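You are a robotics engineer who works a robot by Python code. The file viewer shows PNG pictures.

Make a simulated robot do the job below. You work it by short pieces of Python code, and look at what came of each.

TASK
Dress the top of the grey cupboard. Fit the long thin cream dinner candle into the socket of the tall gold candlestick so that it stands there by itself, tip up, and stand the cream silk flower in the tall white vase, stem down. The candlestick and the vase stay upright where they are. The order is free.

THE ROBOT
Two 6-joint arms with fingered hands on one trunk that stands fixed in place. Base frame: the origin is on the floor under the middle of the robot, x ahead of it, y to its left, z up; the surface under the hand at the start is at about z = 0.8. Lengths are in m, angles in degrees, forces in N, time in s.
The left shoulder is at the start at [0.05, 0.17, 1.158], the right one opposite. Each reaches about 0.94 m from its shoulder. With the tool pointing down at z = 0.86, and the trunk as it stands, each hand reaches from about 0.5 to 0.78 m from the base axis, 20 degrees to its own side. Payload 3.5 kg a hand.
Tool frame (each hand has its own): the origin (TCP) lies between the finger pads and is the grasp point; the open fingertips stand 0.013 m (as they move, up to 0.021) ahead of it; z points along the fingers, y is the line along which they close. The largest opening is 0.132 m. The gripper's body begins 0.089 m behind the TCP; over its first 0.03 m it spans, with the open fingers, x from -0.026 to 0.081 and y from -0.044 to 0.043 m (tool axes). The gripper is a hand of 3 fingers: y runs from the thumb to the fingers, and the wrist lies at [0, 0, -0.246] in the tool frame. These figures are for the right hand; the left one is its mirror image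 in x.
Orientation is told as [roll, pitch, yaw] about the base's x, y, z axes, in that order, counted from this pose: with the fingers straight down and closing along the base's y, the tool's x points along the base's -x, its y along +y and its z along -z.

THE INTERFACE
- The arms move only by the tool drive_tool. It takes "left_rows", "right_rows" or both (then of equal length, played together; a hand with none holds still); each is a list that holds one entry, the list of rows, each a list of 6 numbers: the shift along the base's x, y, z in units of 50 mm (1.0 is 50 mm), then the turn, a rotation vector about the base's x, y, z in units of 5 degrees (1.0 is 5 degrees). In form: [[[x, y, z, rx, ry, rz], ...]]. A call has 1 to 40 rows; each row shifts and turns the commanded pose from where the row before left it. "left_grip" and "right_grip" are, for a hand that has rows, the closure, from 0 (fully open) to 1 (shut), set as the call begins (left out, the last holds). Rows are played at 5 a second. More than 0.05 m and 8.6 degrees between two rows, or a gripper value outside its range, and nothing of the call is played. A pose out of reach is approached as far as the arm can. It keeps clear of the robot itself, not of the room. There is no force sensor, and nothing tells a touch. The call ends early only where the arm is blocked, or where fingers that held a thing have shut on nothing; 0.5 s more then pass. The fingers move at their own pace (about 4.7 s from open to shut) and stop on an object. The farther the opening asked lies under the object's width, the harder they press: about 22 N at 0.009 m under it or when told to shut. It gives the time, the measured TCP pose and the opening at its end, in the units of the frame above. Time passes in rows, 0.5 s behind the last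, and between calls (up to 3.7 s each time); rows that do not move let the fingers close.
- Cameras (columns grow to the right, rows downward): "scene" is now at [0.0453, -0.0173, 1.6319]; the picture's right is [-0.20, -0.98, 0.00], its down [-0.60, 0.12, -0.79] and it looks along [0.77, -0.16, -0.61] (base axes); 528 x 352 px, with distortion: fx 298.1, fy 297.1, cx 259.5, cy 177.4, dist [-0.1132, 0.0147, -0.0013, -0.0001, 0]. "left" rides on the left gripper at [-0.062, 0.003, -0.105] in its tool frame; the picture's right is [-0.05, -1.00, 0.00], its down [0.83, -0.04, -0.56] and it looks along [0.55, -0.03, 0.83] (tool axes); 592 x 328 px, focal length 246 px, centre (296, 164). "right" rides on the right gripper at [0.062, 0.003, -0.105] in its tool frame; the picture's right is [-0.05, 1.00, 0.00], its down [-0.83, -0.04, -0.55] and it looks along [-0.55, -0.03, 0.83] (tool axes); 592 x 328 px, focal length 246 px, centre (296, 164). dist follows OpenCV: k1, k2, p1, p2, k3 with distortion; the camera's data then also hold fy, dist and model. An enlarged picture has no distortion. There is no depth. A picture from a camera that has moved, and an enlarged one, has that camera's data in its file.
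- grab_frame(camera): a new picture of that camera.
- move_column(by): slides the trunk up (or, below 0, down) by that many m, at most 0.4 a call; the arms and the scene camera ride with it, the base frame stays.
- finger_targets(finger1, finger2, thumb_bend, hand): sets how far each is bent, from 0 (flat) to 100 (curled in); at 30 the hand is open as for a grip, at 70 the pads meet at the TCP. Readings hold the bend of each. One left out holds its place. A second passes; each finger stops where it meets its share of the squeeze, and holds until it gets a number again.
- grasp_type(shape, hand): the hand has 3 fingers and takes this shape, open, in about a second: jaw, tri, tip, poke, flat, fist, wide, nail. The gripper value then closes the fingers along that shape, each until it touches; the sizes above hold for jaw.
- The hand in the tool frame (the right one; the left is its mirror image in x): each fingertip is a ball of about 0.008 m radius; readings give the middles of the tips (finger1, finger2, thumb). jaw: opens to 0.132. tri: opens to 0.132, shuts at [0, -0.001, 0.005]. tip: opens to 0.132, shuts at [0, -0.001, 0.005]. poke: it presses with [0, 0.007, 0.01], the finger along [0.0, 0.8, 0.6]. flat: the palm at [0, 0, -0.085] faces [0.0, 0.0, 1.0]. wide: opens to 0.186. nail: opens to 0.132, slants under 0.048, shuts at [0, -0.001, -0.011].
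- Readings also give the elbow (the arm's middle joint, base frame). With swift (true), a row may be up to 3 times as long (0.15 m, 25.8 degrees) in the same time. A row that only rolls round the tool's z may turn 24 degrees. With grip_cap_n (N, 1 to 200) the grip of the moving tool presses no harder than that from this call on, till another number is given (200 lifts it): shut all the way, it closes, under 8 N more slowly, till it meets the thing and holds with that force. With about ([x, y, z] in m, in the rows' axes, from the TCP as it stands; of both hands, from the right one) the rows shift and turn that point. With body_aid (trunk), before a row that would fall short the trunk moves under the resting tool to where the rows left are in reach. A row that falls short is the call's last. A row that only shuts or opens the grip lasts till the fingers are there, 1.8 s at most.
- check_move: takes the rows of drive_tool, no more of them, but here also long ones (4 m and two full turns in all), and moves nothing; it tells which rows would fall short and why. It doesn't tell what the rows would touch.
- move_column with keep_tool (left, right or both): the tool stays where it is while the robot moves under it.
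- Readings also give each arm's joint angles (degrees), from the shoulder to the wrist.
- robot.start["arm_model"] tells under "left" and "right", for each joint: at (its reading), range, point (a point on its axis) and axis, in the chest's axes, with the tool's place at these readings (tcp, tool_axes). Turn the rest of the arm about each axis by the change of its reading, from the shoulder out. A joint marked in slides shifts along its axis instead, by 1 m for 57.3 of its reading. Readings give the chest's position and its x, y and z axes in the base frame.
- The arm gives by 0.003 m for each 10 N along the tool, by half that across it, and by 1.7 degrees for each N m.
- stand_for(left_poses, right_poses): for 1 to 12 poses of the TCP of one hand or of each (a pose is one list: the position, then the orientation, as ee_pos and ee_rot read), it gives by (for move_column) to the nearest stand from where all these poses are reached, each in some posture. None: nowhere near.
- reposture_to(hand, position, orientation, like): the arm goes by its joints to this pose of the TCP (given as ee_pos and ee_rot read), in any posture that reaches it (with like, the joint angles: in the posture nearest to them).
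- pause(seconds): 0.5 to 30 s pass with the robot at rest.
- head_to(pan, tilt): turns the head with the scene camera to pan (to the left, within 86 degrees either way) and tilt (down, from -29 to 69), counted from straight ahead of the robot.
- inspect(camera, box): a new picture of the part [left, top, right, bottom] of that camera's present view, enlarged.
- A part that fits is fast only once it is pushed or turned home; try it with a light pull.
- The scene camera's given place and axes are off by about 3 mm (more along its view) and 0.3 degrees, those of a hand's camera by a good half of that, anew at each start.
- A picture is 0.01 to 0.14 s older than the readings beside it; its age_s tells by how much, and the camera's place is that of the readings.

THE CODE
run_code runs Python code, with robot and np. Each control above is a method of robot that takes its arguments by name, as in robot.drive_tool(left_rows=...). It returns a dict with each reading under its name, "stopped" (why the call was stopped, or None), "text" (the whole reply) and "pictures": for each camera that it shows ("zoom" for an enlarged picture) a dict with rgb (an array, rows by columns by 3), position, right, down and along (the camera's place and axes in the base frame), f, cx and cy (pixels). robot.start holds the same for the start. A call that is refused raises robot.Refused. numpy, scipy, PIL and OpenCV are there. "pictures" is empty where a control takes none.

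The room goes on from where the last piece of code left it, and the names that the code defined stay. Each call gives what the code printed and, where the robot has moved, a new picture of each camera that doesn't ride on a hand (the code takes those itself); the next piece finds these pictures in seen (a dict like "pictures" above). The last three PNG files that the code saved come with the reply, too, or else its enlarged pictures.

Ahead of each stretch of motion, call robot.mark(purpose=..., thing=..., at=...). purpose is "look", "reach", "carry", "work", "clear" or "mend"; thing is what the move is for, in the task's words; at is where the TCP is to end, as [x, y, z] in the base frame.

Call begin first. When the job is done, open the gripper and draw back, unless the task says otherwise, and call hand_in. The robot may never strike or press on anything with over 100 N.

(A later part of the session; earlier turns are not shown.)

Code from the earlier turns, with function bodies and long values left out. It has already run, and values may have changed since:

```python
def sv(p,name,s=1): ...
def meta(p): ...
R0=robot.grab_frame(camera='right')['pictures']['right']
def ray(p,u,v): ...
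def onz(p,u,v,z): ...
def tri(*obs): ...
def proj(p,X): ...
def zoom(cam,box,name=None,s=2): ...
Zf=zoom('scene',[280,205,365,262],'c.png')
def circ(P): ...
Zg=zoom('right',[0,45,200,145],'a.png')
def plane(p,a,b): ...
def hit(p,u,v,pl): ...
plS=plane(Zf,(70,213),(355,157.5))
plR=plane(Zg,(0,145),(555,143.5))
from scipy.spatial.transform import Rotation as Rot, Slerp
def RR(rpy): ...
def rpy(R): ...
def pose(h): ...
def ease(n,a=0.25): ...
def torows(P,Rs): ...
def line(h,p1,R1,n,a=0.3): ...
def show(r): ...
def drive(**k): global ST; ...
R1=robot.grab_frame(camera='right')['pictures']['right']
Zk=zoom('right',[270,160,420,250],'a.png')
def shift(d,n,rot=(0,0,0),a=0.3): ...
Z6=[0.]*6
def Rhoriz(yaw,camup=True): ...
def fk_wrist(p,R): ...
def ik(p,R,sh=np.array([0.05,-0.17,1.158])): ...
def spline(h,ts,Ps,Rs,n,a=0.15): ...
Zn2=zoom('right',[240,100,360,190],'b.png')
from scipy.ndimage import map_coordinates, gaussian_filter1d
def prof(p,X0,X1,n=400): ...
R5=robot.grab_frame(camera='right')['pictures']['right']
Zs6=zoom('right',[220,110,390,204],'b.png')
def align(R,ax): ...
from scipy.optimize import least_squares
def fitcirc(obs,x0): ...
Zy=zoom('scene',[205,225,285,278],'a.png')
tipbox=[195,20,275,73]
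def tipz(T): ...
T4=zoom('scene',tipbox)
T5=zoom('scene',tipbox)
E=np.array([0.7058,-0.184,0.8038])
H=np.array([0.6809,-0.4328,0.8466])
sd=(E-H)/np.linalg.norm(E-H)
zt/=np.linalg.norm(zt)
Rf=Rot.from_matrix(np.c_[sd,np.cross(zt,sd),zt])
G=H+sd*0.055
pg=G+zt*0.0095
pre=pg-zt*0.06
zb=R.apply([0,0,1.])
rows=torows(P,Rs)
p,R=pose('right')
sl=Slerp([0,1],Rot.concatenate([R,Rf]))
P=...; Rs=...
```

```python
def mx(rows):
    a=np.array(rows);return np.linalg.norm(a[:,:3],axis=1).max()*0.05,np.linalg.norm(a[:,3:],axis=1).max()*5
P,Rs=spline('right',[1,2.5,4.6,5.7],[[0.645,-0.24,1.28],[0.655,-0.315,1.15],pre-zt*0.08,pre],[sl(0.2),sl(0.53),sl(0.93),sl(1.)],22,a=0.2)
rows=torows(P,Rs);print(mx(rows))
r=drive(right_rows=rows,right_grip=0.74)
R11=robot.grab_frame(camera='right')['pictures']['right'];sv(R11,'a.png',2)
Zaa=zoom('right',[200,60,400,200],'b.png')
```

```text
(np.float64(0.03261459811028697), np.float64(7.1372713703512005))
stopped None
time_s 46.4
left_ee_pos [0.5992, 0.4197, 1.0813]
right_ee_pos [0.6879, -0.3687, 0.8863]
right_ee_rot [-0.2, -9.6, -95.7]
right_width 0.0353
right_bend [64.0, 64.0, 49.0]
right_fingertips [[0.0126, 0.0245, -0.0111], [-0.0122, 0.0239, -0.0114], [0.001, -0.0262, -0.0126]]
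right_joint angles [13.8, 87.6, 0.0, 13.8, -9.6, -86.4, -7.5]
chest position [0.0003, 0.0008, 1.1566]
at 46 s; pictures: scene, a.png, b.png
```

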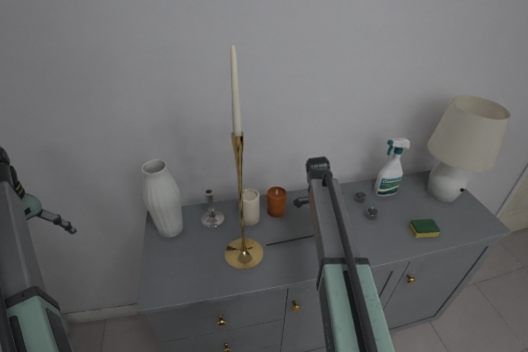

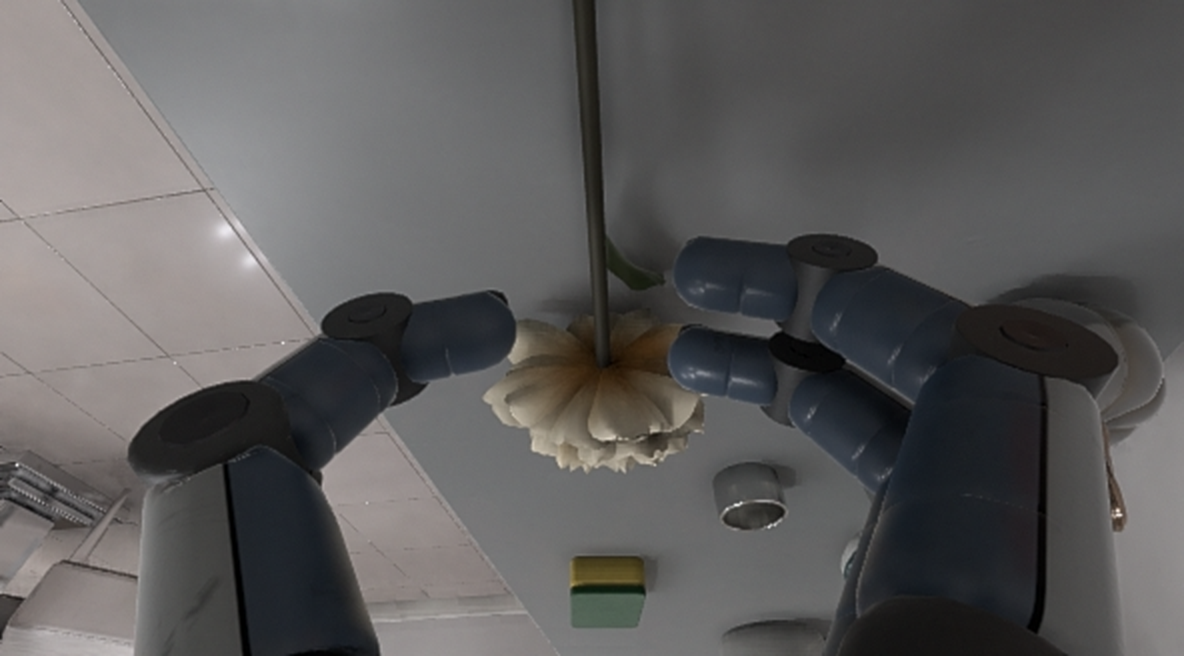

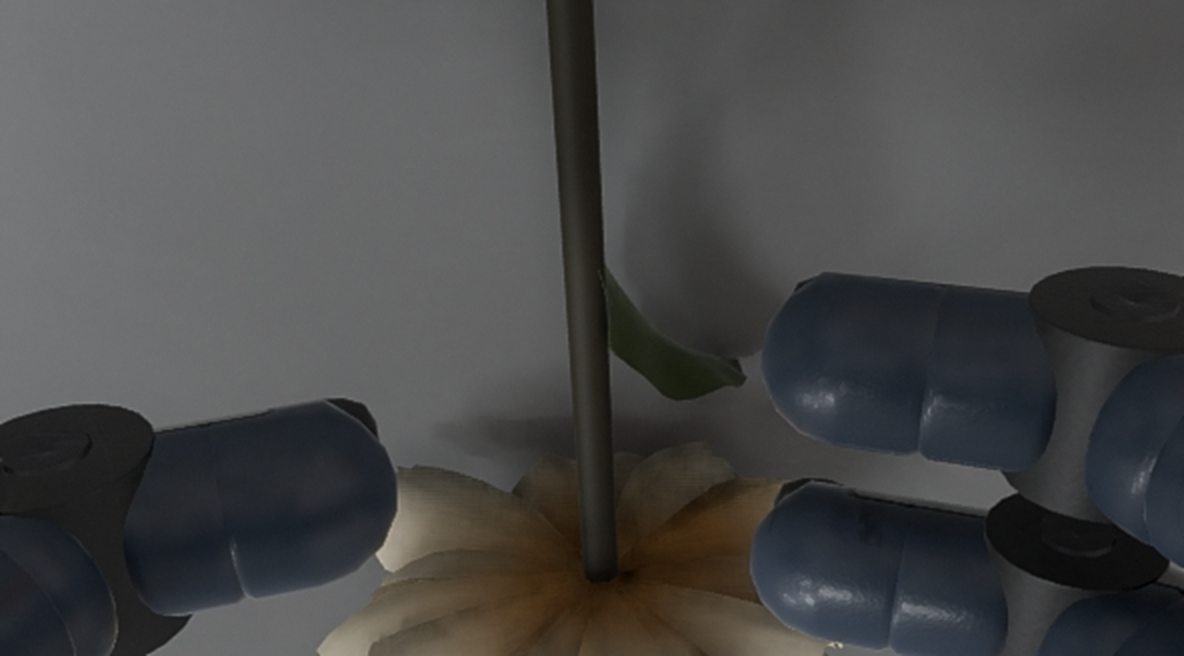

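```python
plA=plane(Zaa,(569.5/2,0),(599.5/2,570/2))
p,R=pose('right')
for uv in [(569.5,0),(583.5,270),(599.5,572)]:
    a=hit(Zaa,uv[0]/2,uv[1]/2,plR);b=hit(Zaa,uv[0]/2,uv[1]/2,plS);print(a,b,R.inv().apply(b-p))
print('end by scene',hit(Zy,809/2,265.5/2,plA), 'end by R1',hit(Zk,900/2,573/2,plA),hit(Zk,900/2,573/2,plR))
print('end', tri((Zk,450,286.5),(Zg,555,143.5),(R5,822/2,544/2)))
print('leaf tip',tri((Zaa,745/2,378/2),(Zf,596/2,302/2)),tri((Zaa,745/2,378/2),(Zg,182/2,369/2)))
print('leaf base',hit(Zaa,604/2,270/2,plS), hit(Zf,510/2,365/2,plA))
Zab=zoom('right',[250,0,340,50],'a.png');Zac=zoom('right',[230,145,370,240],'b.png');Zad=zoom('scene',[262,222,322,262],'c.png')
def wid(p,X,dirn,half=0.008):
    o=p['position'];n=np.cross(X-o,dirn);n/=np.linalg.norm(n);g=prof(p,X-n*half,X+n*half)
    d=gaussian_filter1d(g,4,order=1);xs=np.linspace(-half,half,400);return round(xs[d.argmax()]-xs[d.argmin()],5),round((xs[d.argmax()]+xs[d.argmin()])/2,5)
for s in (0.02,0.06,0.1,0.125,0.14,0.17):
    X=E-sd*s;o=[]
    for nm,pp in (('Zg',Zg),('Zf',Zf),('Zad',Zad),('Zaa',Zaa),('Zab',Zab)):
        try:o.append((nm,*map(float,wid(pp,X,sd))))
        except Exception as e:pass
    print(s,o)
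```

```text
[ 0.6908 -0.348   0.8272] [ 0.6909 -0.347   0.83  ] [0.031  0.001  0.0519]
[ 0.6871 -0.3846  0.8335] [ 0.6873 -0.3829  0.8362] [-0.0057  0.001   0.0518]
[ 0.6816 -0.44    0.8429] [ 0.6819 -0.4372  0.8454] [-0.061   0.001   0.0518]
end by scene [ 0.7075 -0.1799  0.8003] end by R1 [ 0.7071 -0.1848  0.8031] [ 0.7049 -0.1791  0.8077]
end (array([ 0.7063, -0.1843,  0.8032]), [0.0007, 0.0003, 0.0004])
leaf tip (array([ 0.7098, -0.413 ,  0.8265]), [0.001, 0.001]) (array([ 0.7099, -0.4191,  0.8212]), [0.0008, 0.0008])
leaf base [ 0.69   -0.3855  0.8328] [ 0.688  -0.3759  0.83  ]
0.02 [('Zg', 0.00585, 0.00014), ('Zad', 0.00606, -0.0006)]
0.06 [('Zg', 0.00577, 6e-05), ('Zf', -0.0093, 0.00215), ('Zad', 0.00606, -0.0004)]
0.1 [('Zg', 0.00573, 0.0), ('Zf', 0.00589, -0.00032), ('Zad', 0.00602, -0.00026)]
0.125 [('Zg', 0.00597, 8e-05), ('Zf', 0.00593, -0.00022), ('Zad', 0.00585, -0.00014)]
0.14 [('Zg', 0.00589, 4e-05), ('Zf', 0.00593, -0.00018), ('Zad', 0.00589, -8e-05), ('Zab', 0.00597, 0.00136)]
0.17 [('Zg', 0.00589, 4e-05), ('Zf', 0.00585, -0.0001), ('Zad', -0.00309, 0.00192), ('Zaa', 0.00589, 0.00144)]
at 46 s; pictures: a.png, b.png, c.png
```

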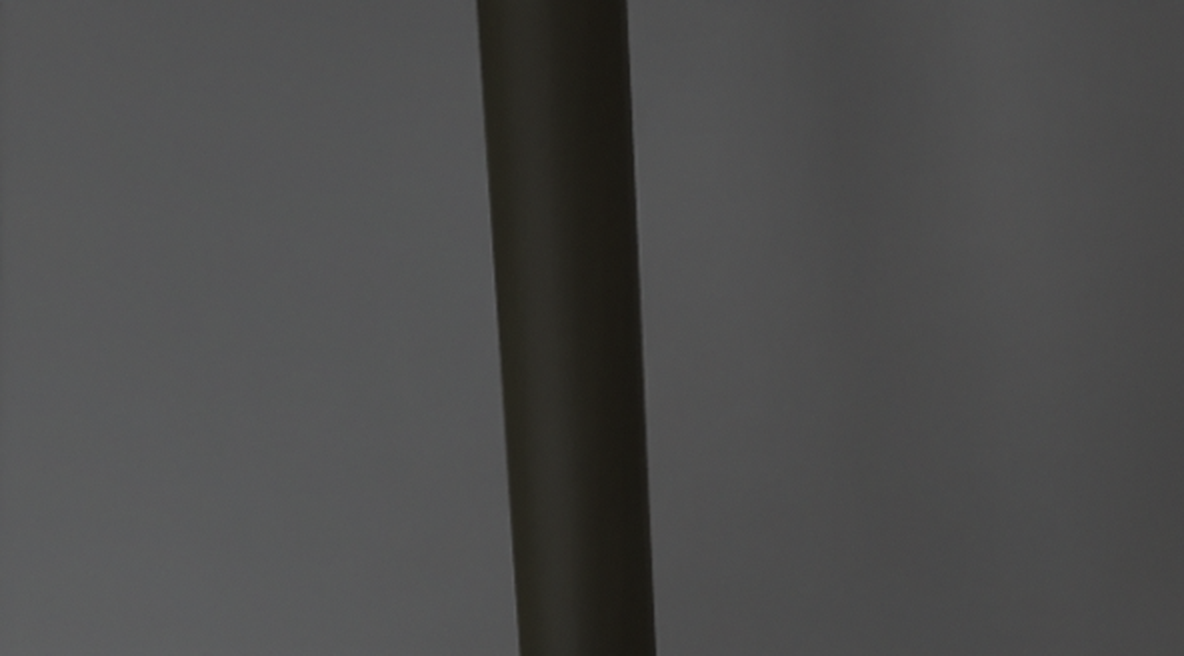

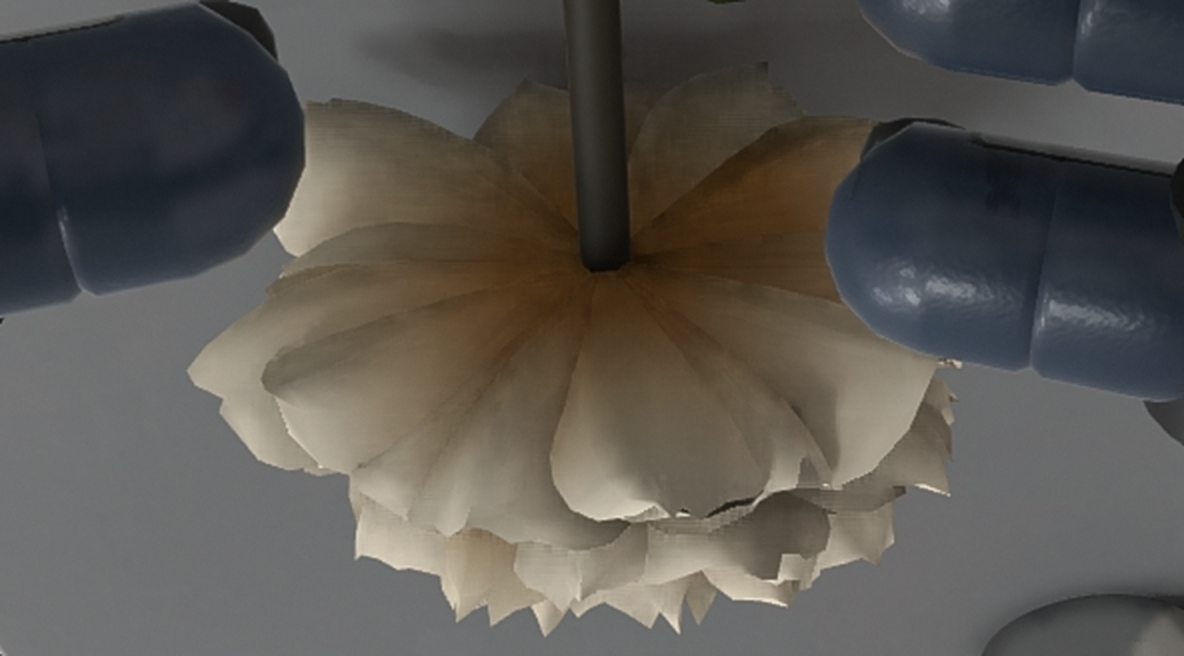

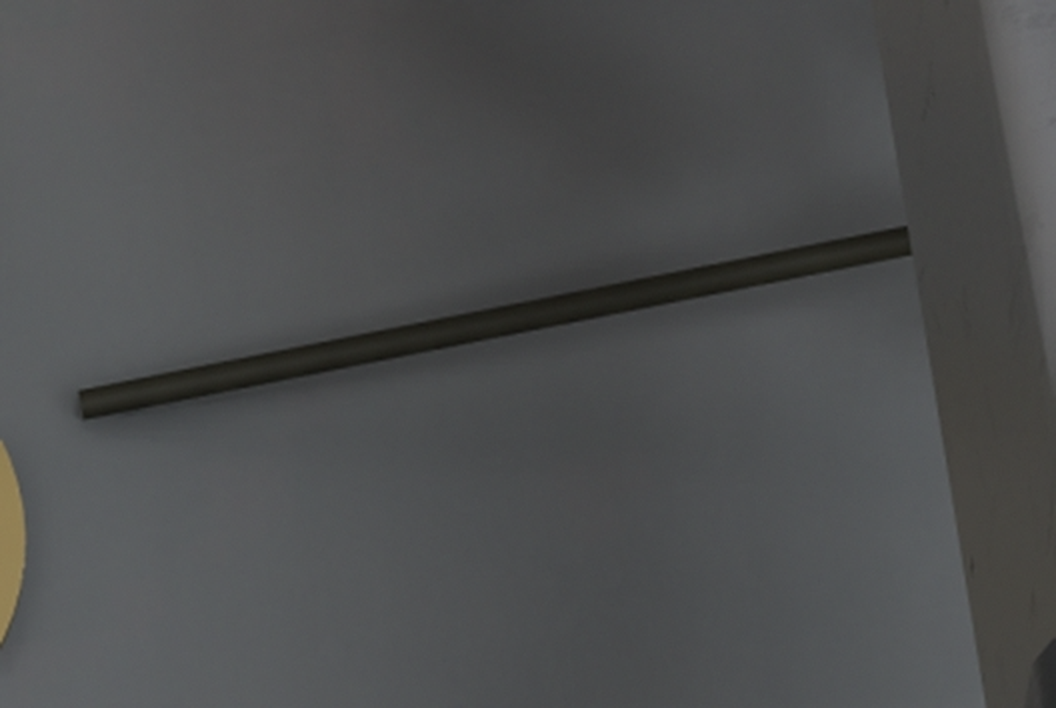

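```python
p,R=pose('right');d=R.apply([0.019,0.002,0.060])
robot.mark(purpose='reach',thing='cream silk flower',at=[float(x) for x in p+d])
r=drive(right_rows=shift(d,7),right_grip=0.84)
R12=robot.grab_frame(camera='right')['pictures']['right'];sv(R12,'a.png',2)
Zae=zoom('right',[220,110,390,204],'b.png');Zaf=zoom('right',[250,0,340,50])
p,R=pose('right')
for x,pp in ((0.05,Zaf),(0.015,Zae),(0.0,Zae),(-0.012,Zae)):
    try: print(x,wid(pp,p+R.apply([x,-0.001,-0.011]),R.apply([1,0,0]),0.006))
    except Exception as e: print(e)
Zag=zoom('scene',[280,205,365,262],'c.png')
```

```text
stopped None
time_s 48.3
left_ee_pos [0.5992, 0.4197, 1.0813]
right_ee_pos [0.6915, -0.3593, 0.8237]
right_ee_rot [0.0, -9.7, -96.0]
right_width 0.0212
right_bend [69.0, 69.0, 53.0]
right_fingertips [[0.0117, 0.0181, -0.0104], [-0.0117, 0.0191, -0.0107], [0.0, -0.0196, -0.012]]
right_joint angles [13.1, 82.3, 0.0, 14.2, -9.7, -81.3, -5.8]
chest position [0.0003, 0.0008, 1.1566]
0.05 (np.float64(0.00586), np.float64(-0.00153))
0.015 (np.float64(0.00583), np.float64(-0.00125))
0.0 (np.float64(0.0058), np.float64(-0.00111))
-0.012 (np.float64(0.00583), np.float64(-0.00104))
at 48 s; pictures: scene, a.png, b.png, c.png
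```

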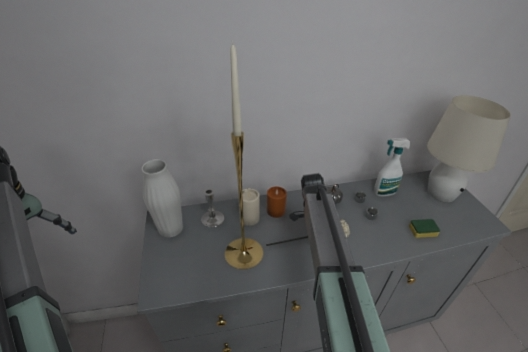

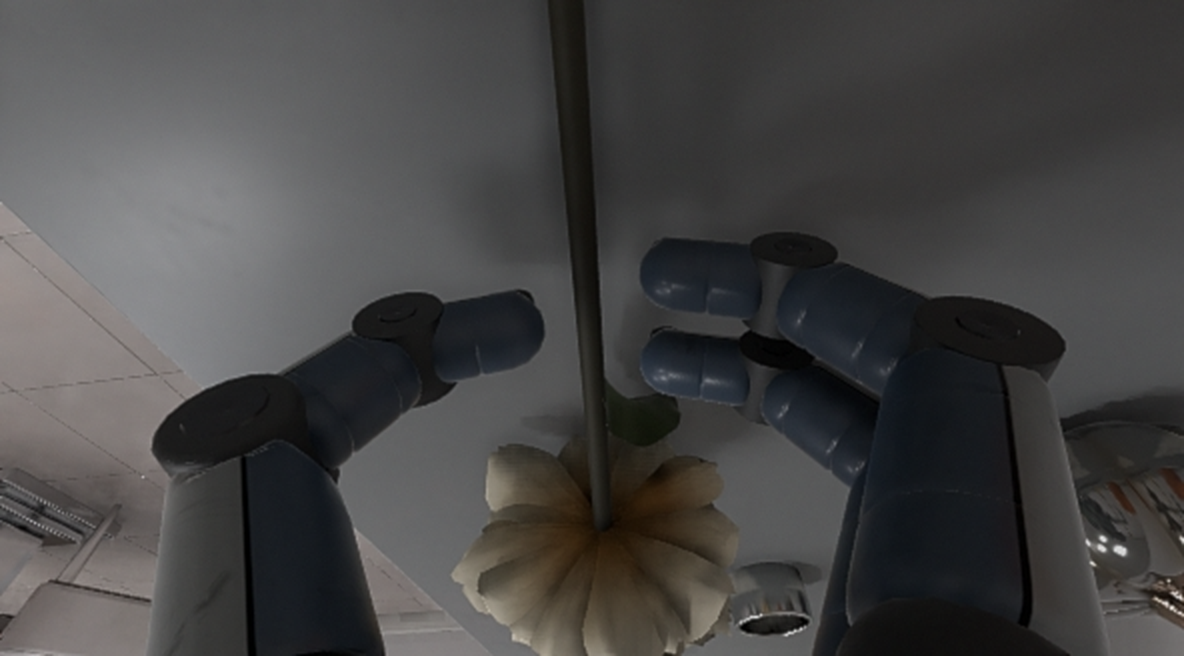

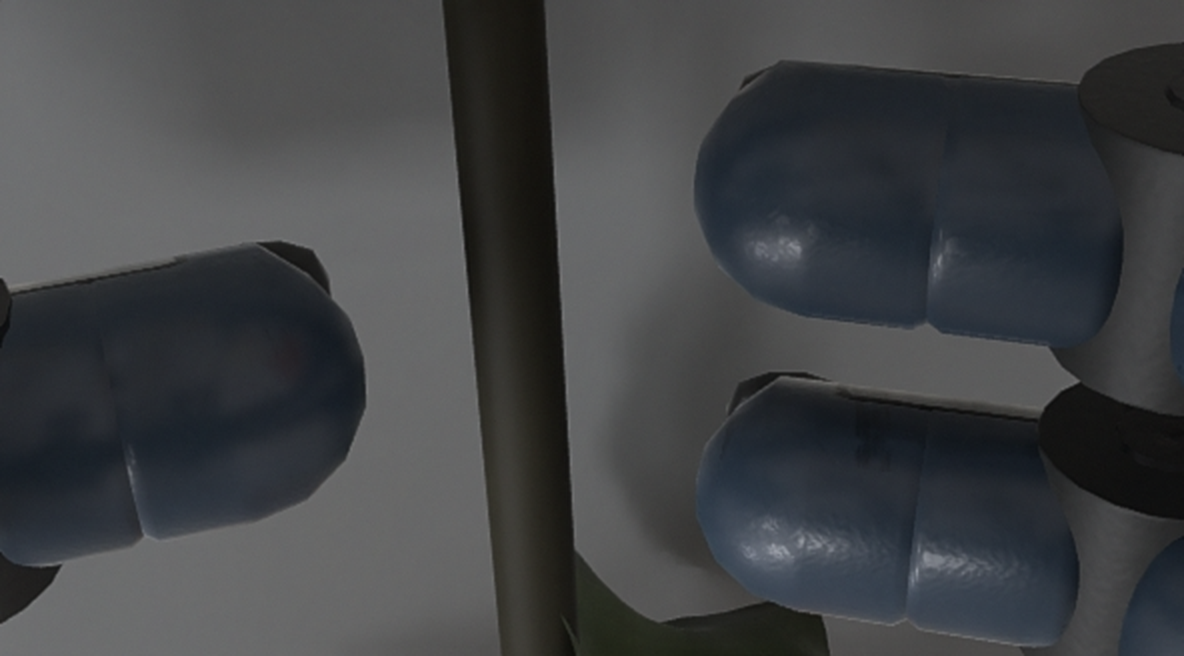

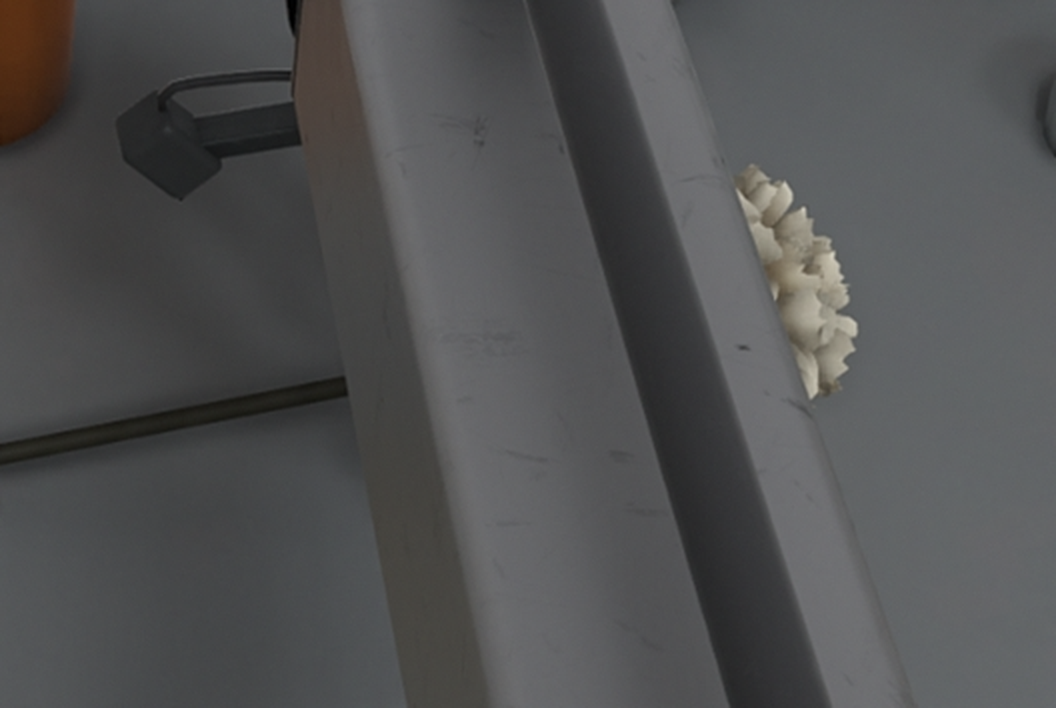

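```python
Zah=zoom('right',[230,220,370,315],'c.png')
X,res=tri((Zac,605/2,271/2),(R12,603/2,530/2));print(R.inv().apply(X-p),res)
r=drive(right_rows=shift(R.apply([0,-0.0005,0.001]),1)+[Z6]*9,right_grip=1.0,grip_cap_n=5)
R13=robot.grab_frame(camera='right')['pictures']['right'];sv(R13,'a.png',2)
Zai=zoom('right',[220,110,390,204],'b.png')
```

```text
[-0.0811 -0.0015 -0.0108] [0.0003, 0.0003]
stopped None
time_s 50.3
left_ee_pos [0.5992, 0.4197, 1.0813]
right_ee_pos [0.6897, -0.3607, 0.824]
right_ee_rot [0.0, -9.7, -96.0]
right_width 0.0023
right_bend [75.0, 75.0, 89.0]
right_fingertips [[0.0119, 0.0069, -0.0107], [-0.0119, 0.0079, -0.0113], [-0.0002, -0.0116, -0.0126]]
right_joint angles [13.1, 82.2, 0.0, 14.2, -9.7, -81.1, -5.8]
chest position [0.0003, 0.0008, 1.1566]
at 50 s; pictures: scene, c.png, a.png, b.png
```

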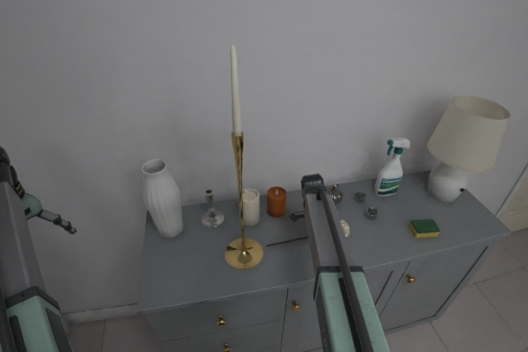

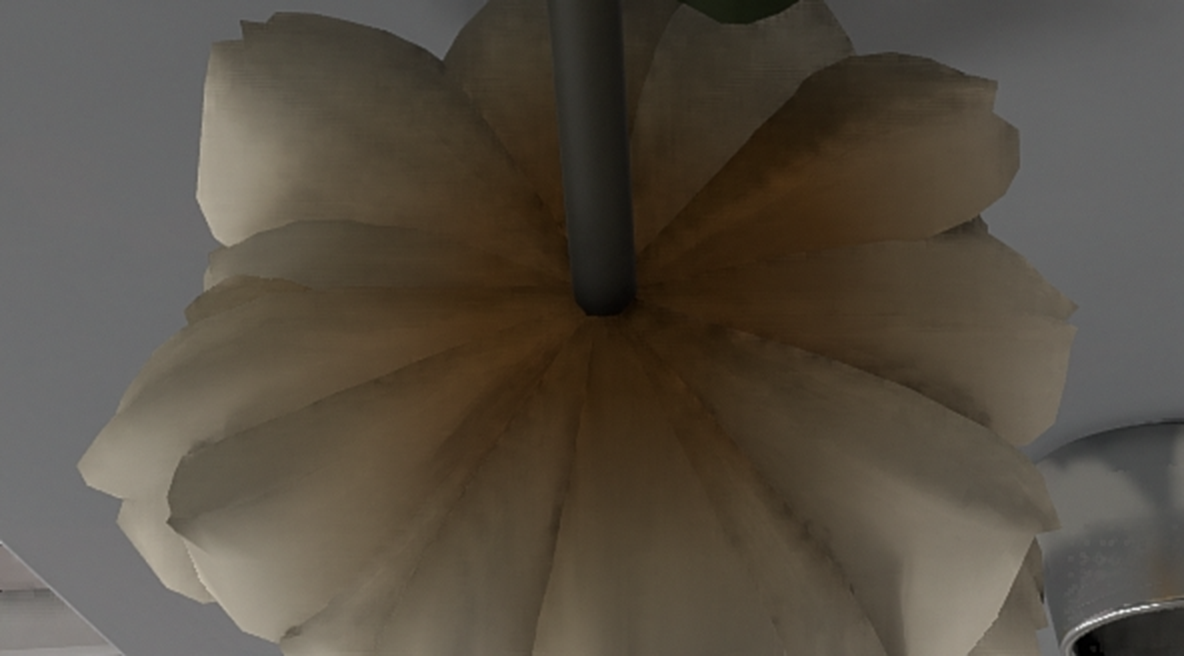

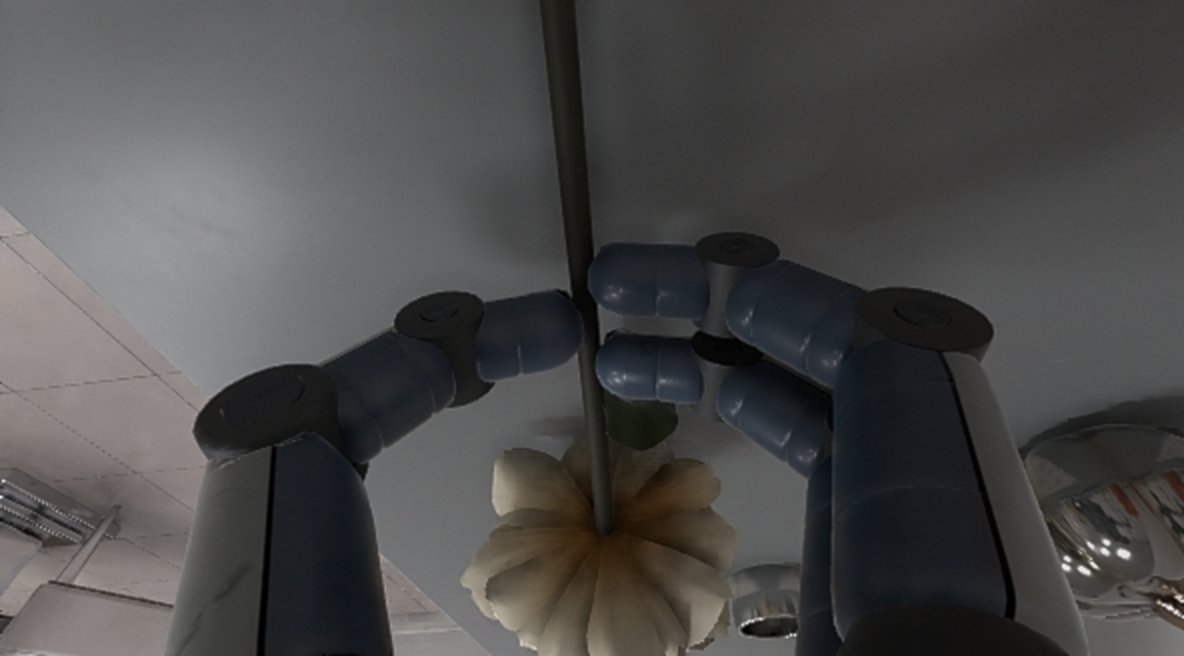

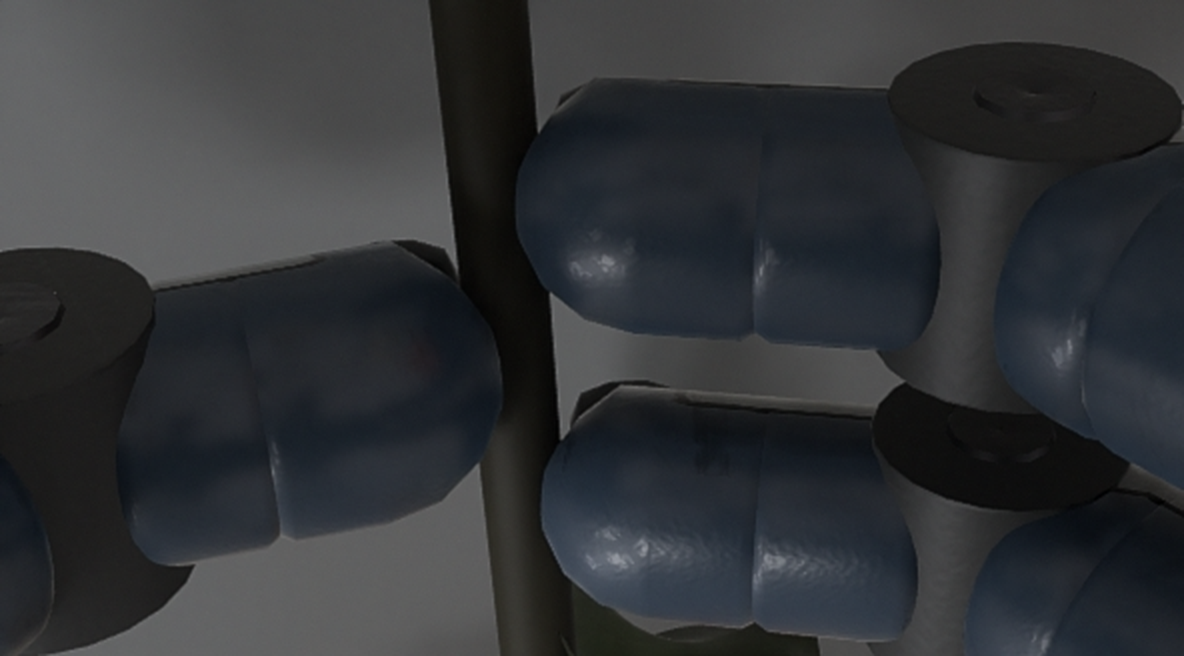

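```python
robot.mark(purpose='carry',thing='cream silk flower',at=[0.866,0.151,1.12])
r=drive(right_rows=[[0,0,z/0.05,0,0,0] for z in (0.003,0.006,0.008,0.008,0.008,0.005)])
R14=robot.grab_frame(camera='right')['pictures']['right'];sv(R14,'a.png',2)
Zaj=zoom('right',[220,110,390,204],'b.png');Zak=zoom('scene',[255,195,365,268],'c.png')
```

```text
stopped None
time_s 52.0
left_ee_pos [0.5992, 0.4197, 1.0813]
right_ee_pos [0.6898, -0.3611, 0.8603]
right_ee_rot [0.0, -9.7, -96.0]
right_width 0.0007
right_bend [75.0, 76.0, 88.0]
right_fingertips [[0.0113, 0.0064, -0.0126], [-0.0121, 0.0052, -0.012], [-0.0006, -0.0097, -0.0117]]
right_joint angles [13.1, 85.4, 0.0, 13.9, -9.6, -84.3, -6.4]
chest position [0.0003, 0.0008, 1.1566]
at 52 s; pictures: scene, a.png, b.png, c.png
```

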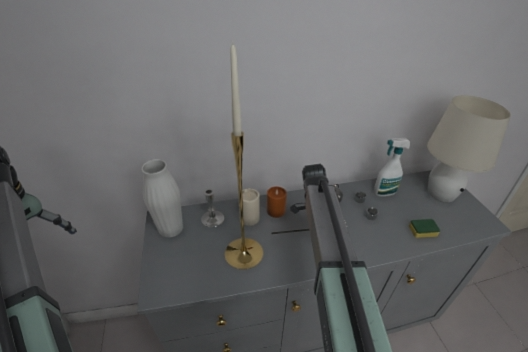

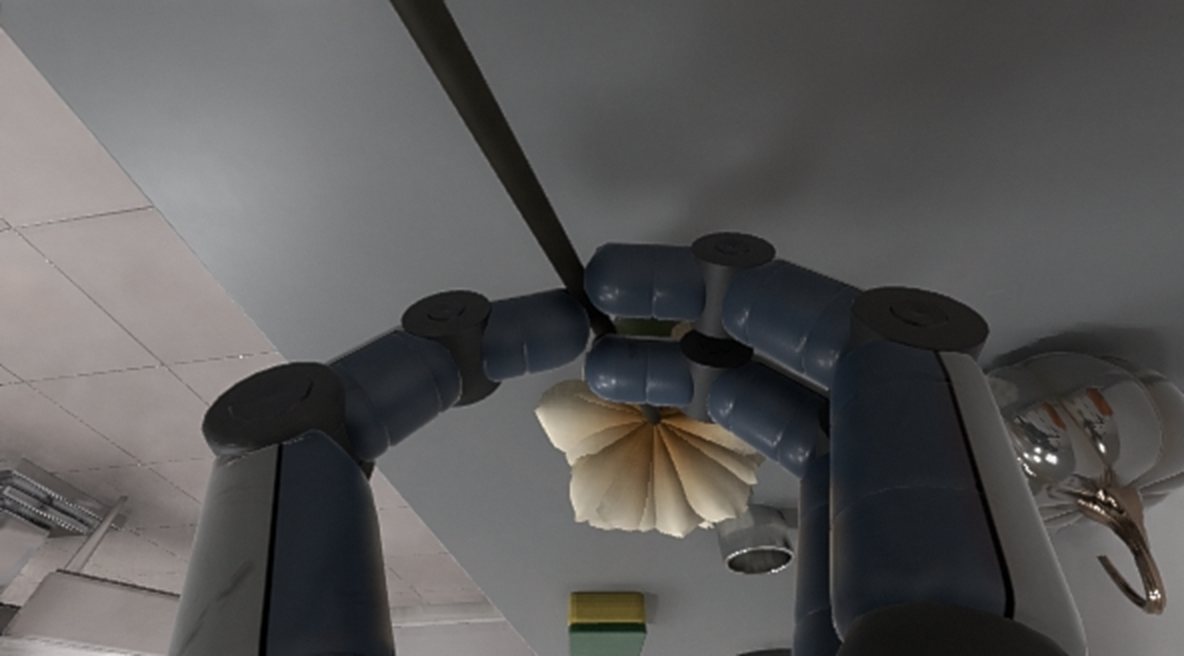

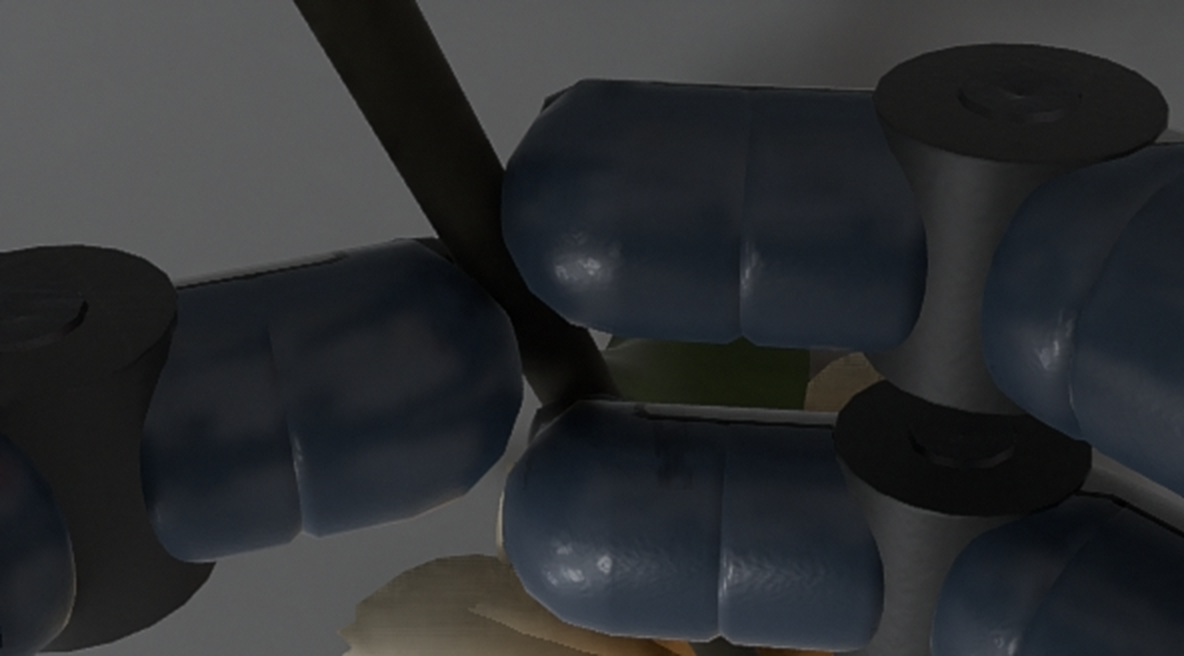

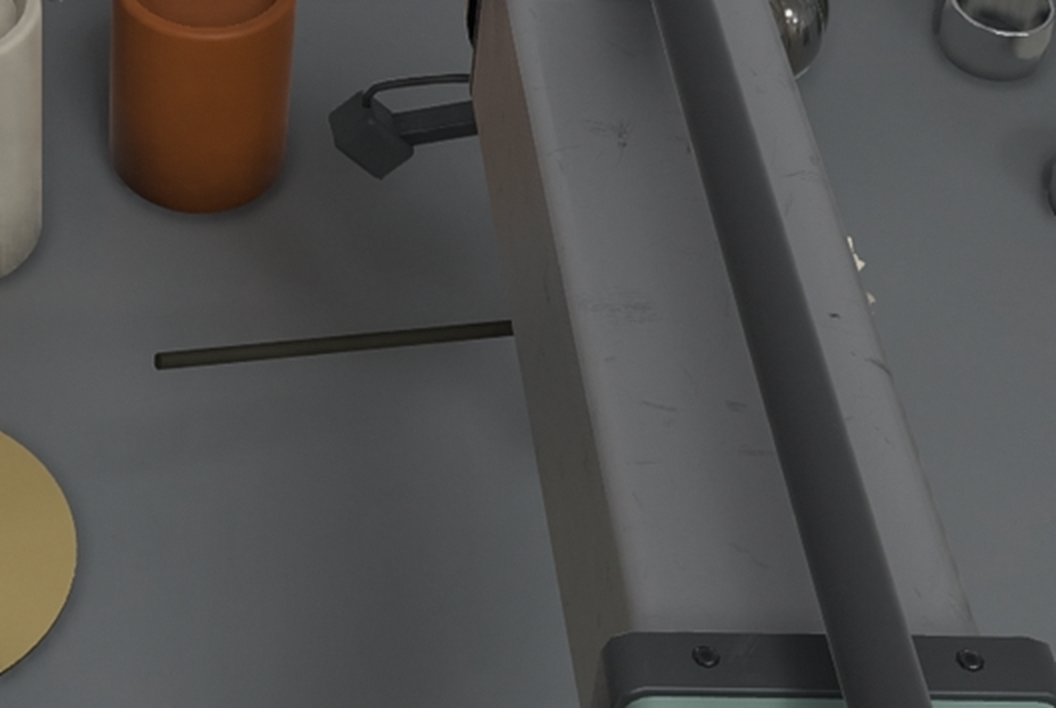

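```python
p,R=pose('right')
plB=plane(R14,(418/2,0),(652/2,415/2));plC=plane(Zak,(157/2,361/2),(512/2,327/2));plC=(plC[0]+[0,-0.0045,0.003],plC[1])
a=hit(R14,418/2,0,plC);b=hit(R14,652/2,418/2,plC);o,d=ray(Zak,157/2,361/2);o=o+[0,-0.0045,0.003];e=o+d*((plB[0]-o)@plB[1])/(d@plB[1])
print(a,b,e,np.linalg.norm(e-b),(e-b)/np.linalg.norm(e-b));print(R.inv().apply(b-p),R.inv().apply(e-p))
Zal=zoom('right',[240,160,420,280],'a.png')
L6=robot.grab_frame(camera='left')['pictures']['left'];print(proj(L6,b))
```

```text
[ 0.6808 -0.2917  0.8855] [ 0.7018 -0.4266  0.8493] [ 0.6647 -0.1901  0.9131] 0.24774447354492718 [-0.1499  0.9546  0.2576]
[-0.0611  0.0188  0.0216] [ 0.1561 -0.0429 -0.0803]
[709.4868 218.5759]
at 52 s; pictures: a.png
```

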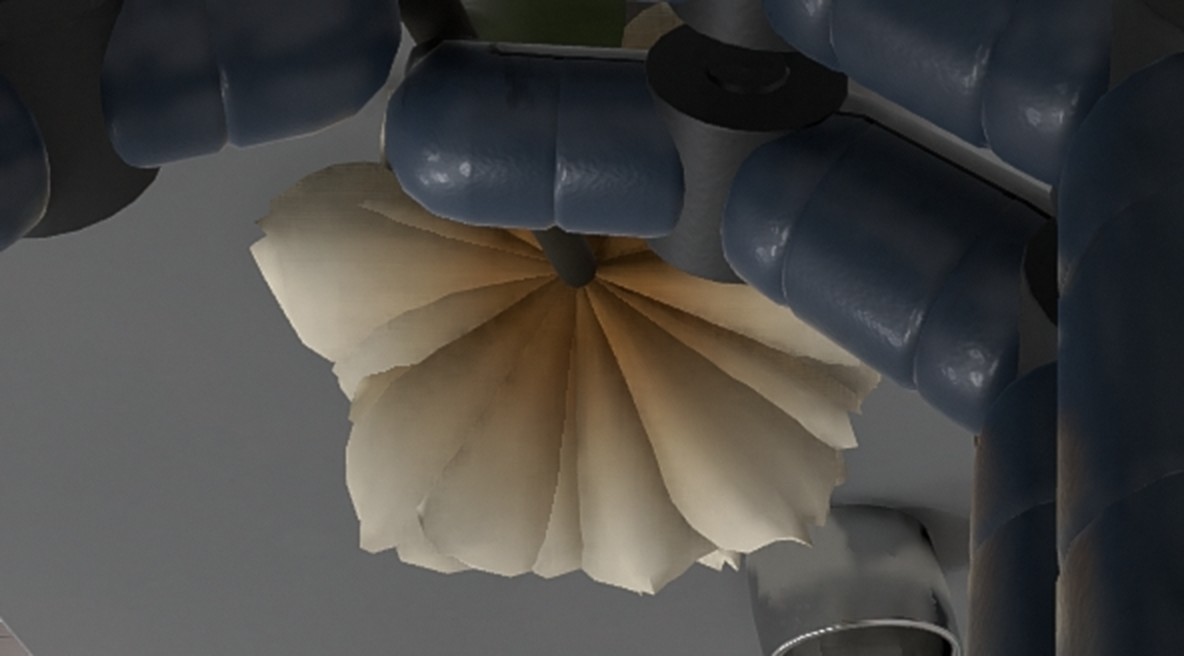

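```python
robot.mark(purpose='mend',thing='cream silk flower',at=[0.690,-0.361,0.83])
r=drive(right_rows=shift([0,0,-0.028],5))
R15=robot.grab_frame(camera='right')['pictures']['right'];sv(R15,'a.png',2)
r=drive(right_rows=[Z6]*5,right_grip=0.78)
R16=robot.grab_frame(camera='right')['pictures']['right'];sv(R16,'b.png',2);Zam=zoom('scene',[255,195,365,268],'c.png')
```

```text
stopped None
time_s 53.4
left_ee_pos [0.5992, 0.4197, 1.0813]
right_ee_pos [0.6901, -0.3623, 0.8325]
right_ee_rot [-0.2, -9.8, -95.9]
right_width 0.0
right_bend [75.0, 77.0, 87.0]
right_fingertips [[0.0119, 0.0061, -0.0101], [-0.0121, 0.0042, -0.013], [0.0005, -0.0098, -0.0114]]
right_joint angles [13.1, 83.1, 0.0, 14.1, -9.8, -82.0, -5.9]
chest position [0.0002, 0.0009, 1.1566]
stopped None
time_s 55.5
left_ee_pos [0.5992, 0.4197, 1.0813]
right_ee_pos [0.6901, -0.3623, 0.832]
right_ee_rot [-0.2, -9.6, -95.8]
right_width 0.0275
right_bend [66.0, 66.0, 50.0]
right_fingertips [[0.0116, 0.0229, -0.0105], [-0.0114, 0.022, -0.0109], [0.0003, -0.0234, -0.0125]]
right_joint angles [13.1, 83.0, 0.0, 14.1, -9.7, -82.0, -6.0]
chest position [0.0003, 0.0008, 1.1566]
at 56 s; pictures: scene, a.png, b.png, c.png
```

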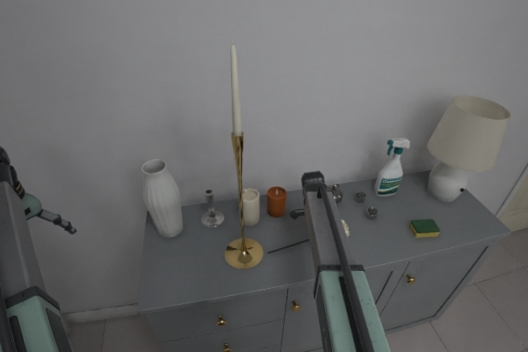

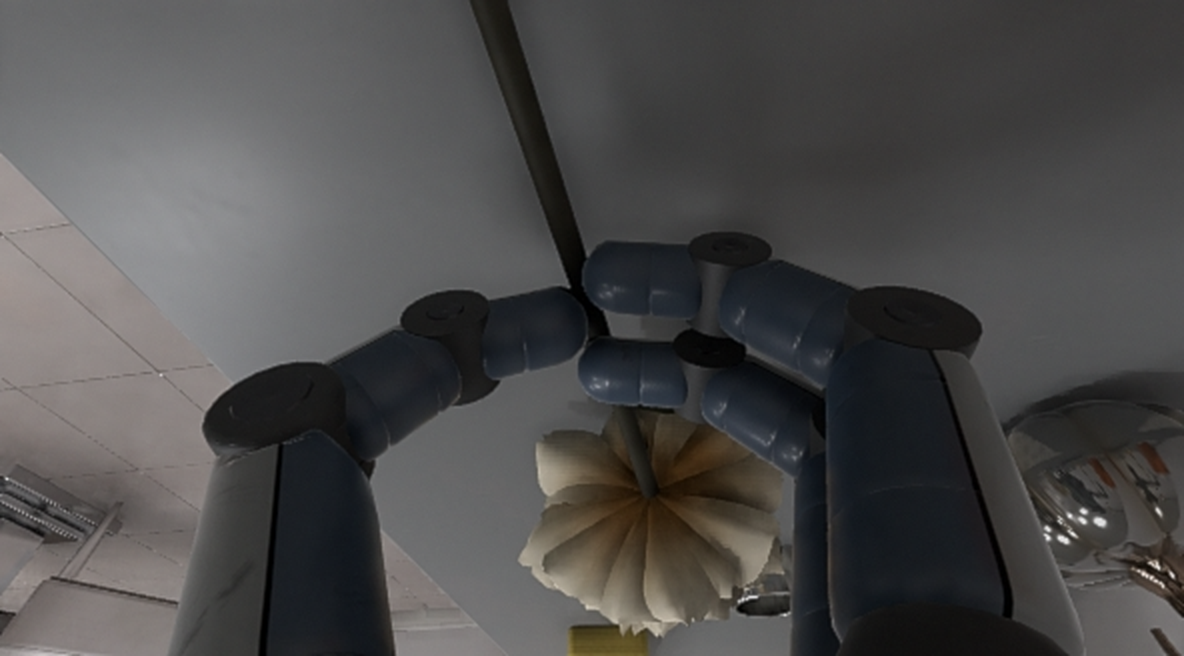

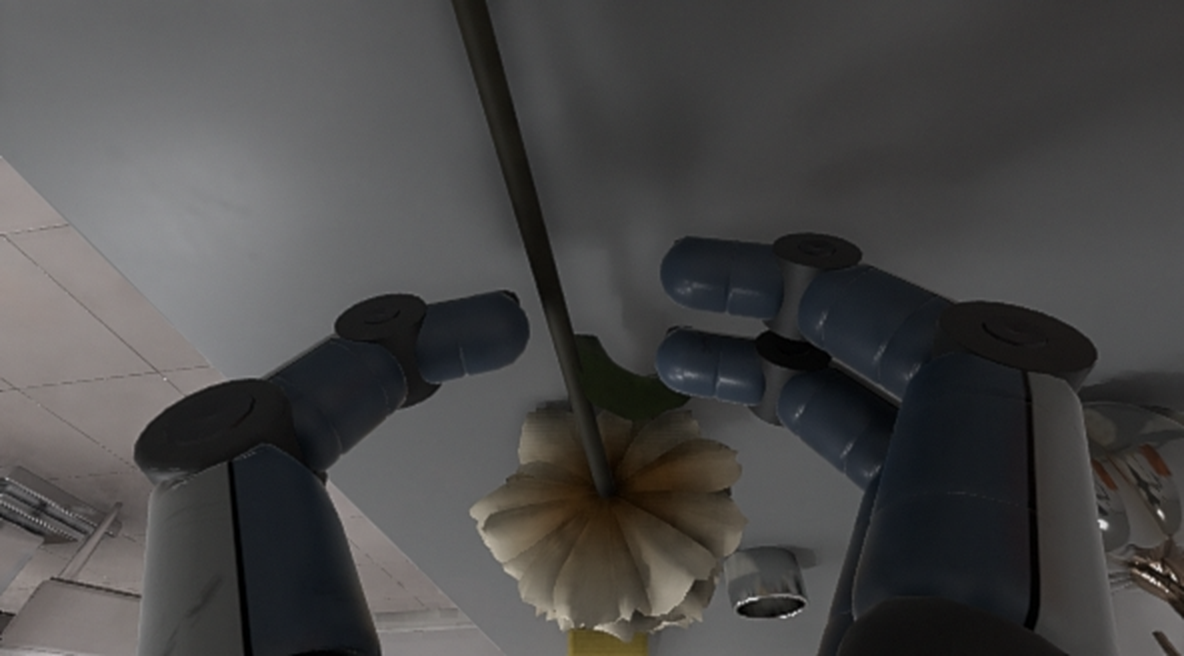

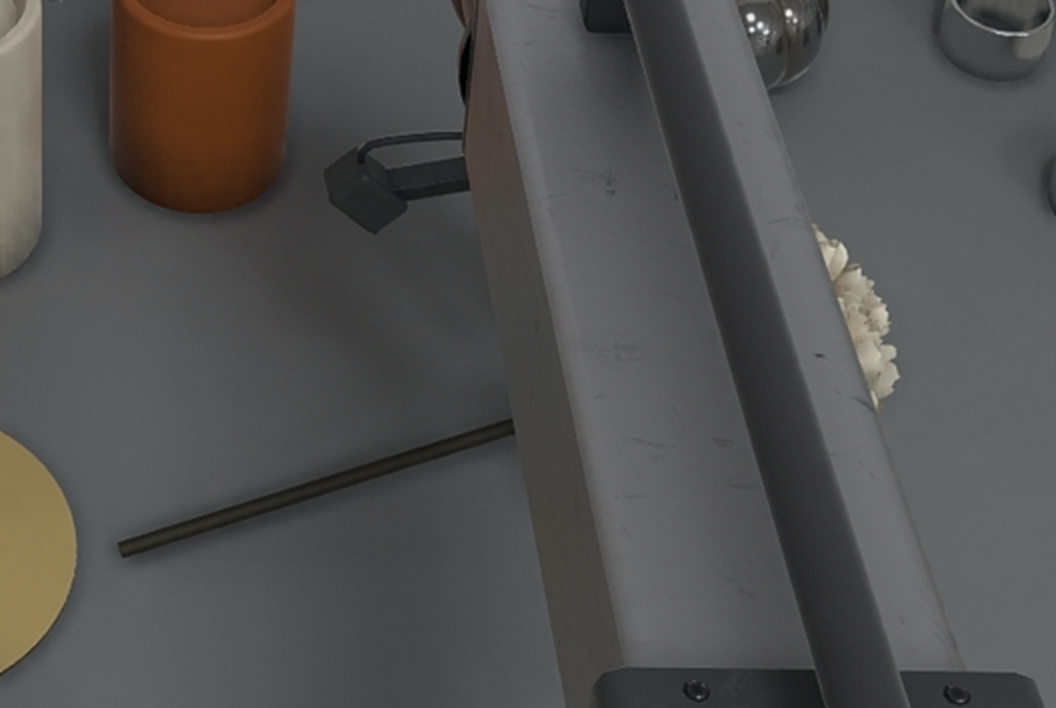

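```python
p,R=pose('right')
Ri=R.inv()
camT=dict(position=Ri.apply(R16['position']-p),right=Ri.apply(R16['right']),down=Ri.apply(R16['down']),along=Ri.apply(R16['along']))
print(camT)
def toolpic(pp): return dict(camT,f=pp['f'],cx=pp['cx'],cy=pp['cy'])
obs=[(R0,337,302,[0,-0.0746,0.004],1),(R0,864,238,[0.012,0.0738,0.005],0),(R0,843,315,[-0.012,0.0738,0.005],0),
(R1,505,295,[0,-0.0315,0.004],1),(R1,682,240,[0.012,0.030,0.005],0),(R1,678,320,[-0.012,0.030,0.005],0),
(Zn2,625,350,[0,-0.0048,0.003],1),(Zn2,545,175,[0.012,0.007,0.005],0),(Zn2,563,465,[-0.012,0.007,0.005],0),
(Zae,365,385,[0,-0.0196,-0.012],1),(Zae,694,190,[0.012,0.0186,-0.0107],0),(Zae,696,490,[-0.012,0.0186,-0.0107],0),
(Zs6,280,380,[0,-0.0255,-0.0124],1),(Zs6,787,190,[0.012,0.0245,-0.011],0),(Zs6,781,490,[-0.012,0.0245,-0.011],0)]
def f(x):
    res=[]
    for pp,u,v,c,t in obs:
        q=toolpic(pp);o,d1=ray(q,u/2,v/2-5);_,d2=ray(q,u/2,v/2+5);n=np.cross(d1,d2);n/=np.linalg.norm(n)
        res.append(abs((np.array(c)-o-x[:3])@n)-x[3+t])
        o,d1=ray(q,u/2-5,v/2);_,d2=ray(q,u/2+5,v/2);n=np.cross(d1,d2);n/=np.linalg.norm(n)
        res.append(0.3*((np.array(c)-o-x[:3])@n))
    return res
s=least_squares(f,[0,0,0,0.008,0.008]);print(s.x,s.fun*1000);DC=s.x[:3]
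Zan=zoom('right',[200,0,330,72],'a.png');Zao=zoom('right',[220,150,400,260],'b.png')
plB=plane(R16,(470/2,0),(604/2,490/2));plC=plane(Zam,(122/2,549/2),(513/2,425.5/2));plC=(plC[0]+[0,-0.0045,0.003],plC[1])
a=hit(R16,470/2,0,plC);b=hit(R16,605/2,493/2,plC);o,d=ray(Zam,122/2,549/2);o=o+[0,-0.0045,0.003];e=o+d*((plB[0]-o)@plB[1])/(d@plB[1])
print(a,b,e,np.linalg.norm(e-b),(e-b)/np.linalg.norm(e-b));print(R.inv().apply(b-p),R.inv().apply(e-p))
```

```text
{'position': array([ 0.0625,  0.0014, -0.1065]), 'right': array([-0.0539,  0.9985, -0.0029]), 'down': array([-0.8301, -0.0465, -0.5556]), 'along': array([-0.555 , -0.0275,  0.8314])}
[-0.0015 -0.0012  0.003   0.0106  0.0063] [-0.2387  0.2807  0.0319 -0.5919 -0.2887  0.0705  0.3236  0.1905  0.0349
 -0.0663 -0.0318  0.2946 -0.0796 -0.1247 -0.2959 -0.2832 -0.1766  0.0127
 -0.2028  0.04    0.1582 -0.1454  0.0385  0.1181  0.1974  0.2856  0.4085
 -0.1907  0.121   0.0941]
[ 0.677  -0.2975  0.8246] [ 0.682  -0.4299  0.8478] [ 0.6727 -0.1817  0.8043] 0.25214073406272486 [-0.0367  0.9843 -0.1728]
[-0.0698 -0.0012 -0.0042] [ 0.18   -0.0355 -0.0022]
at 56 s; pictures: a.png, b.png
```

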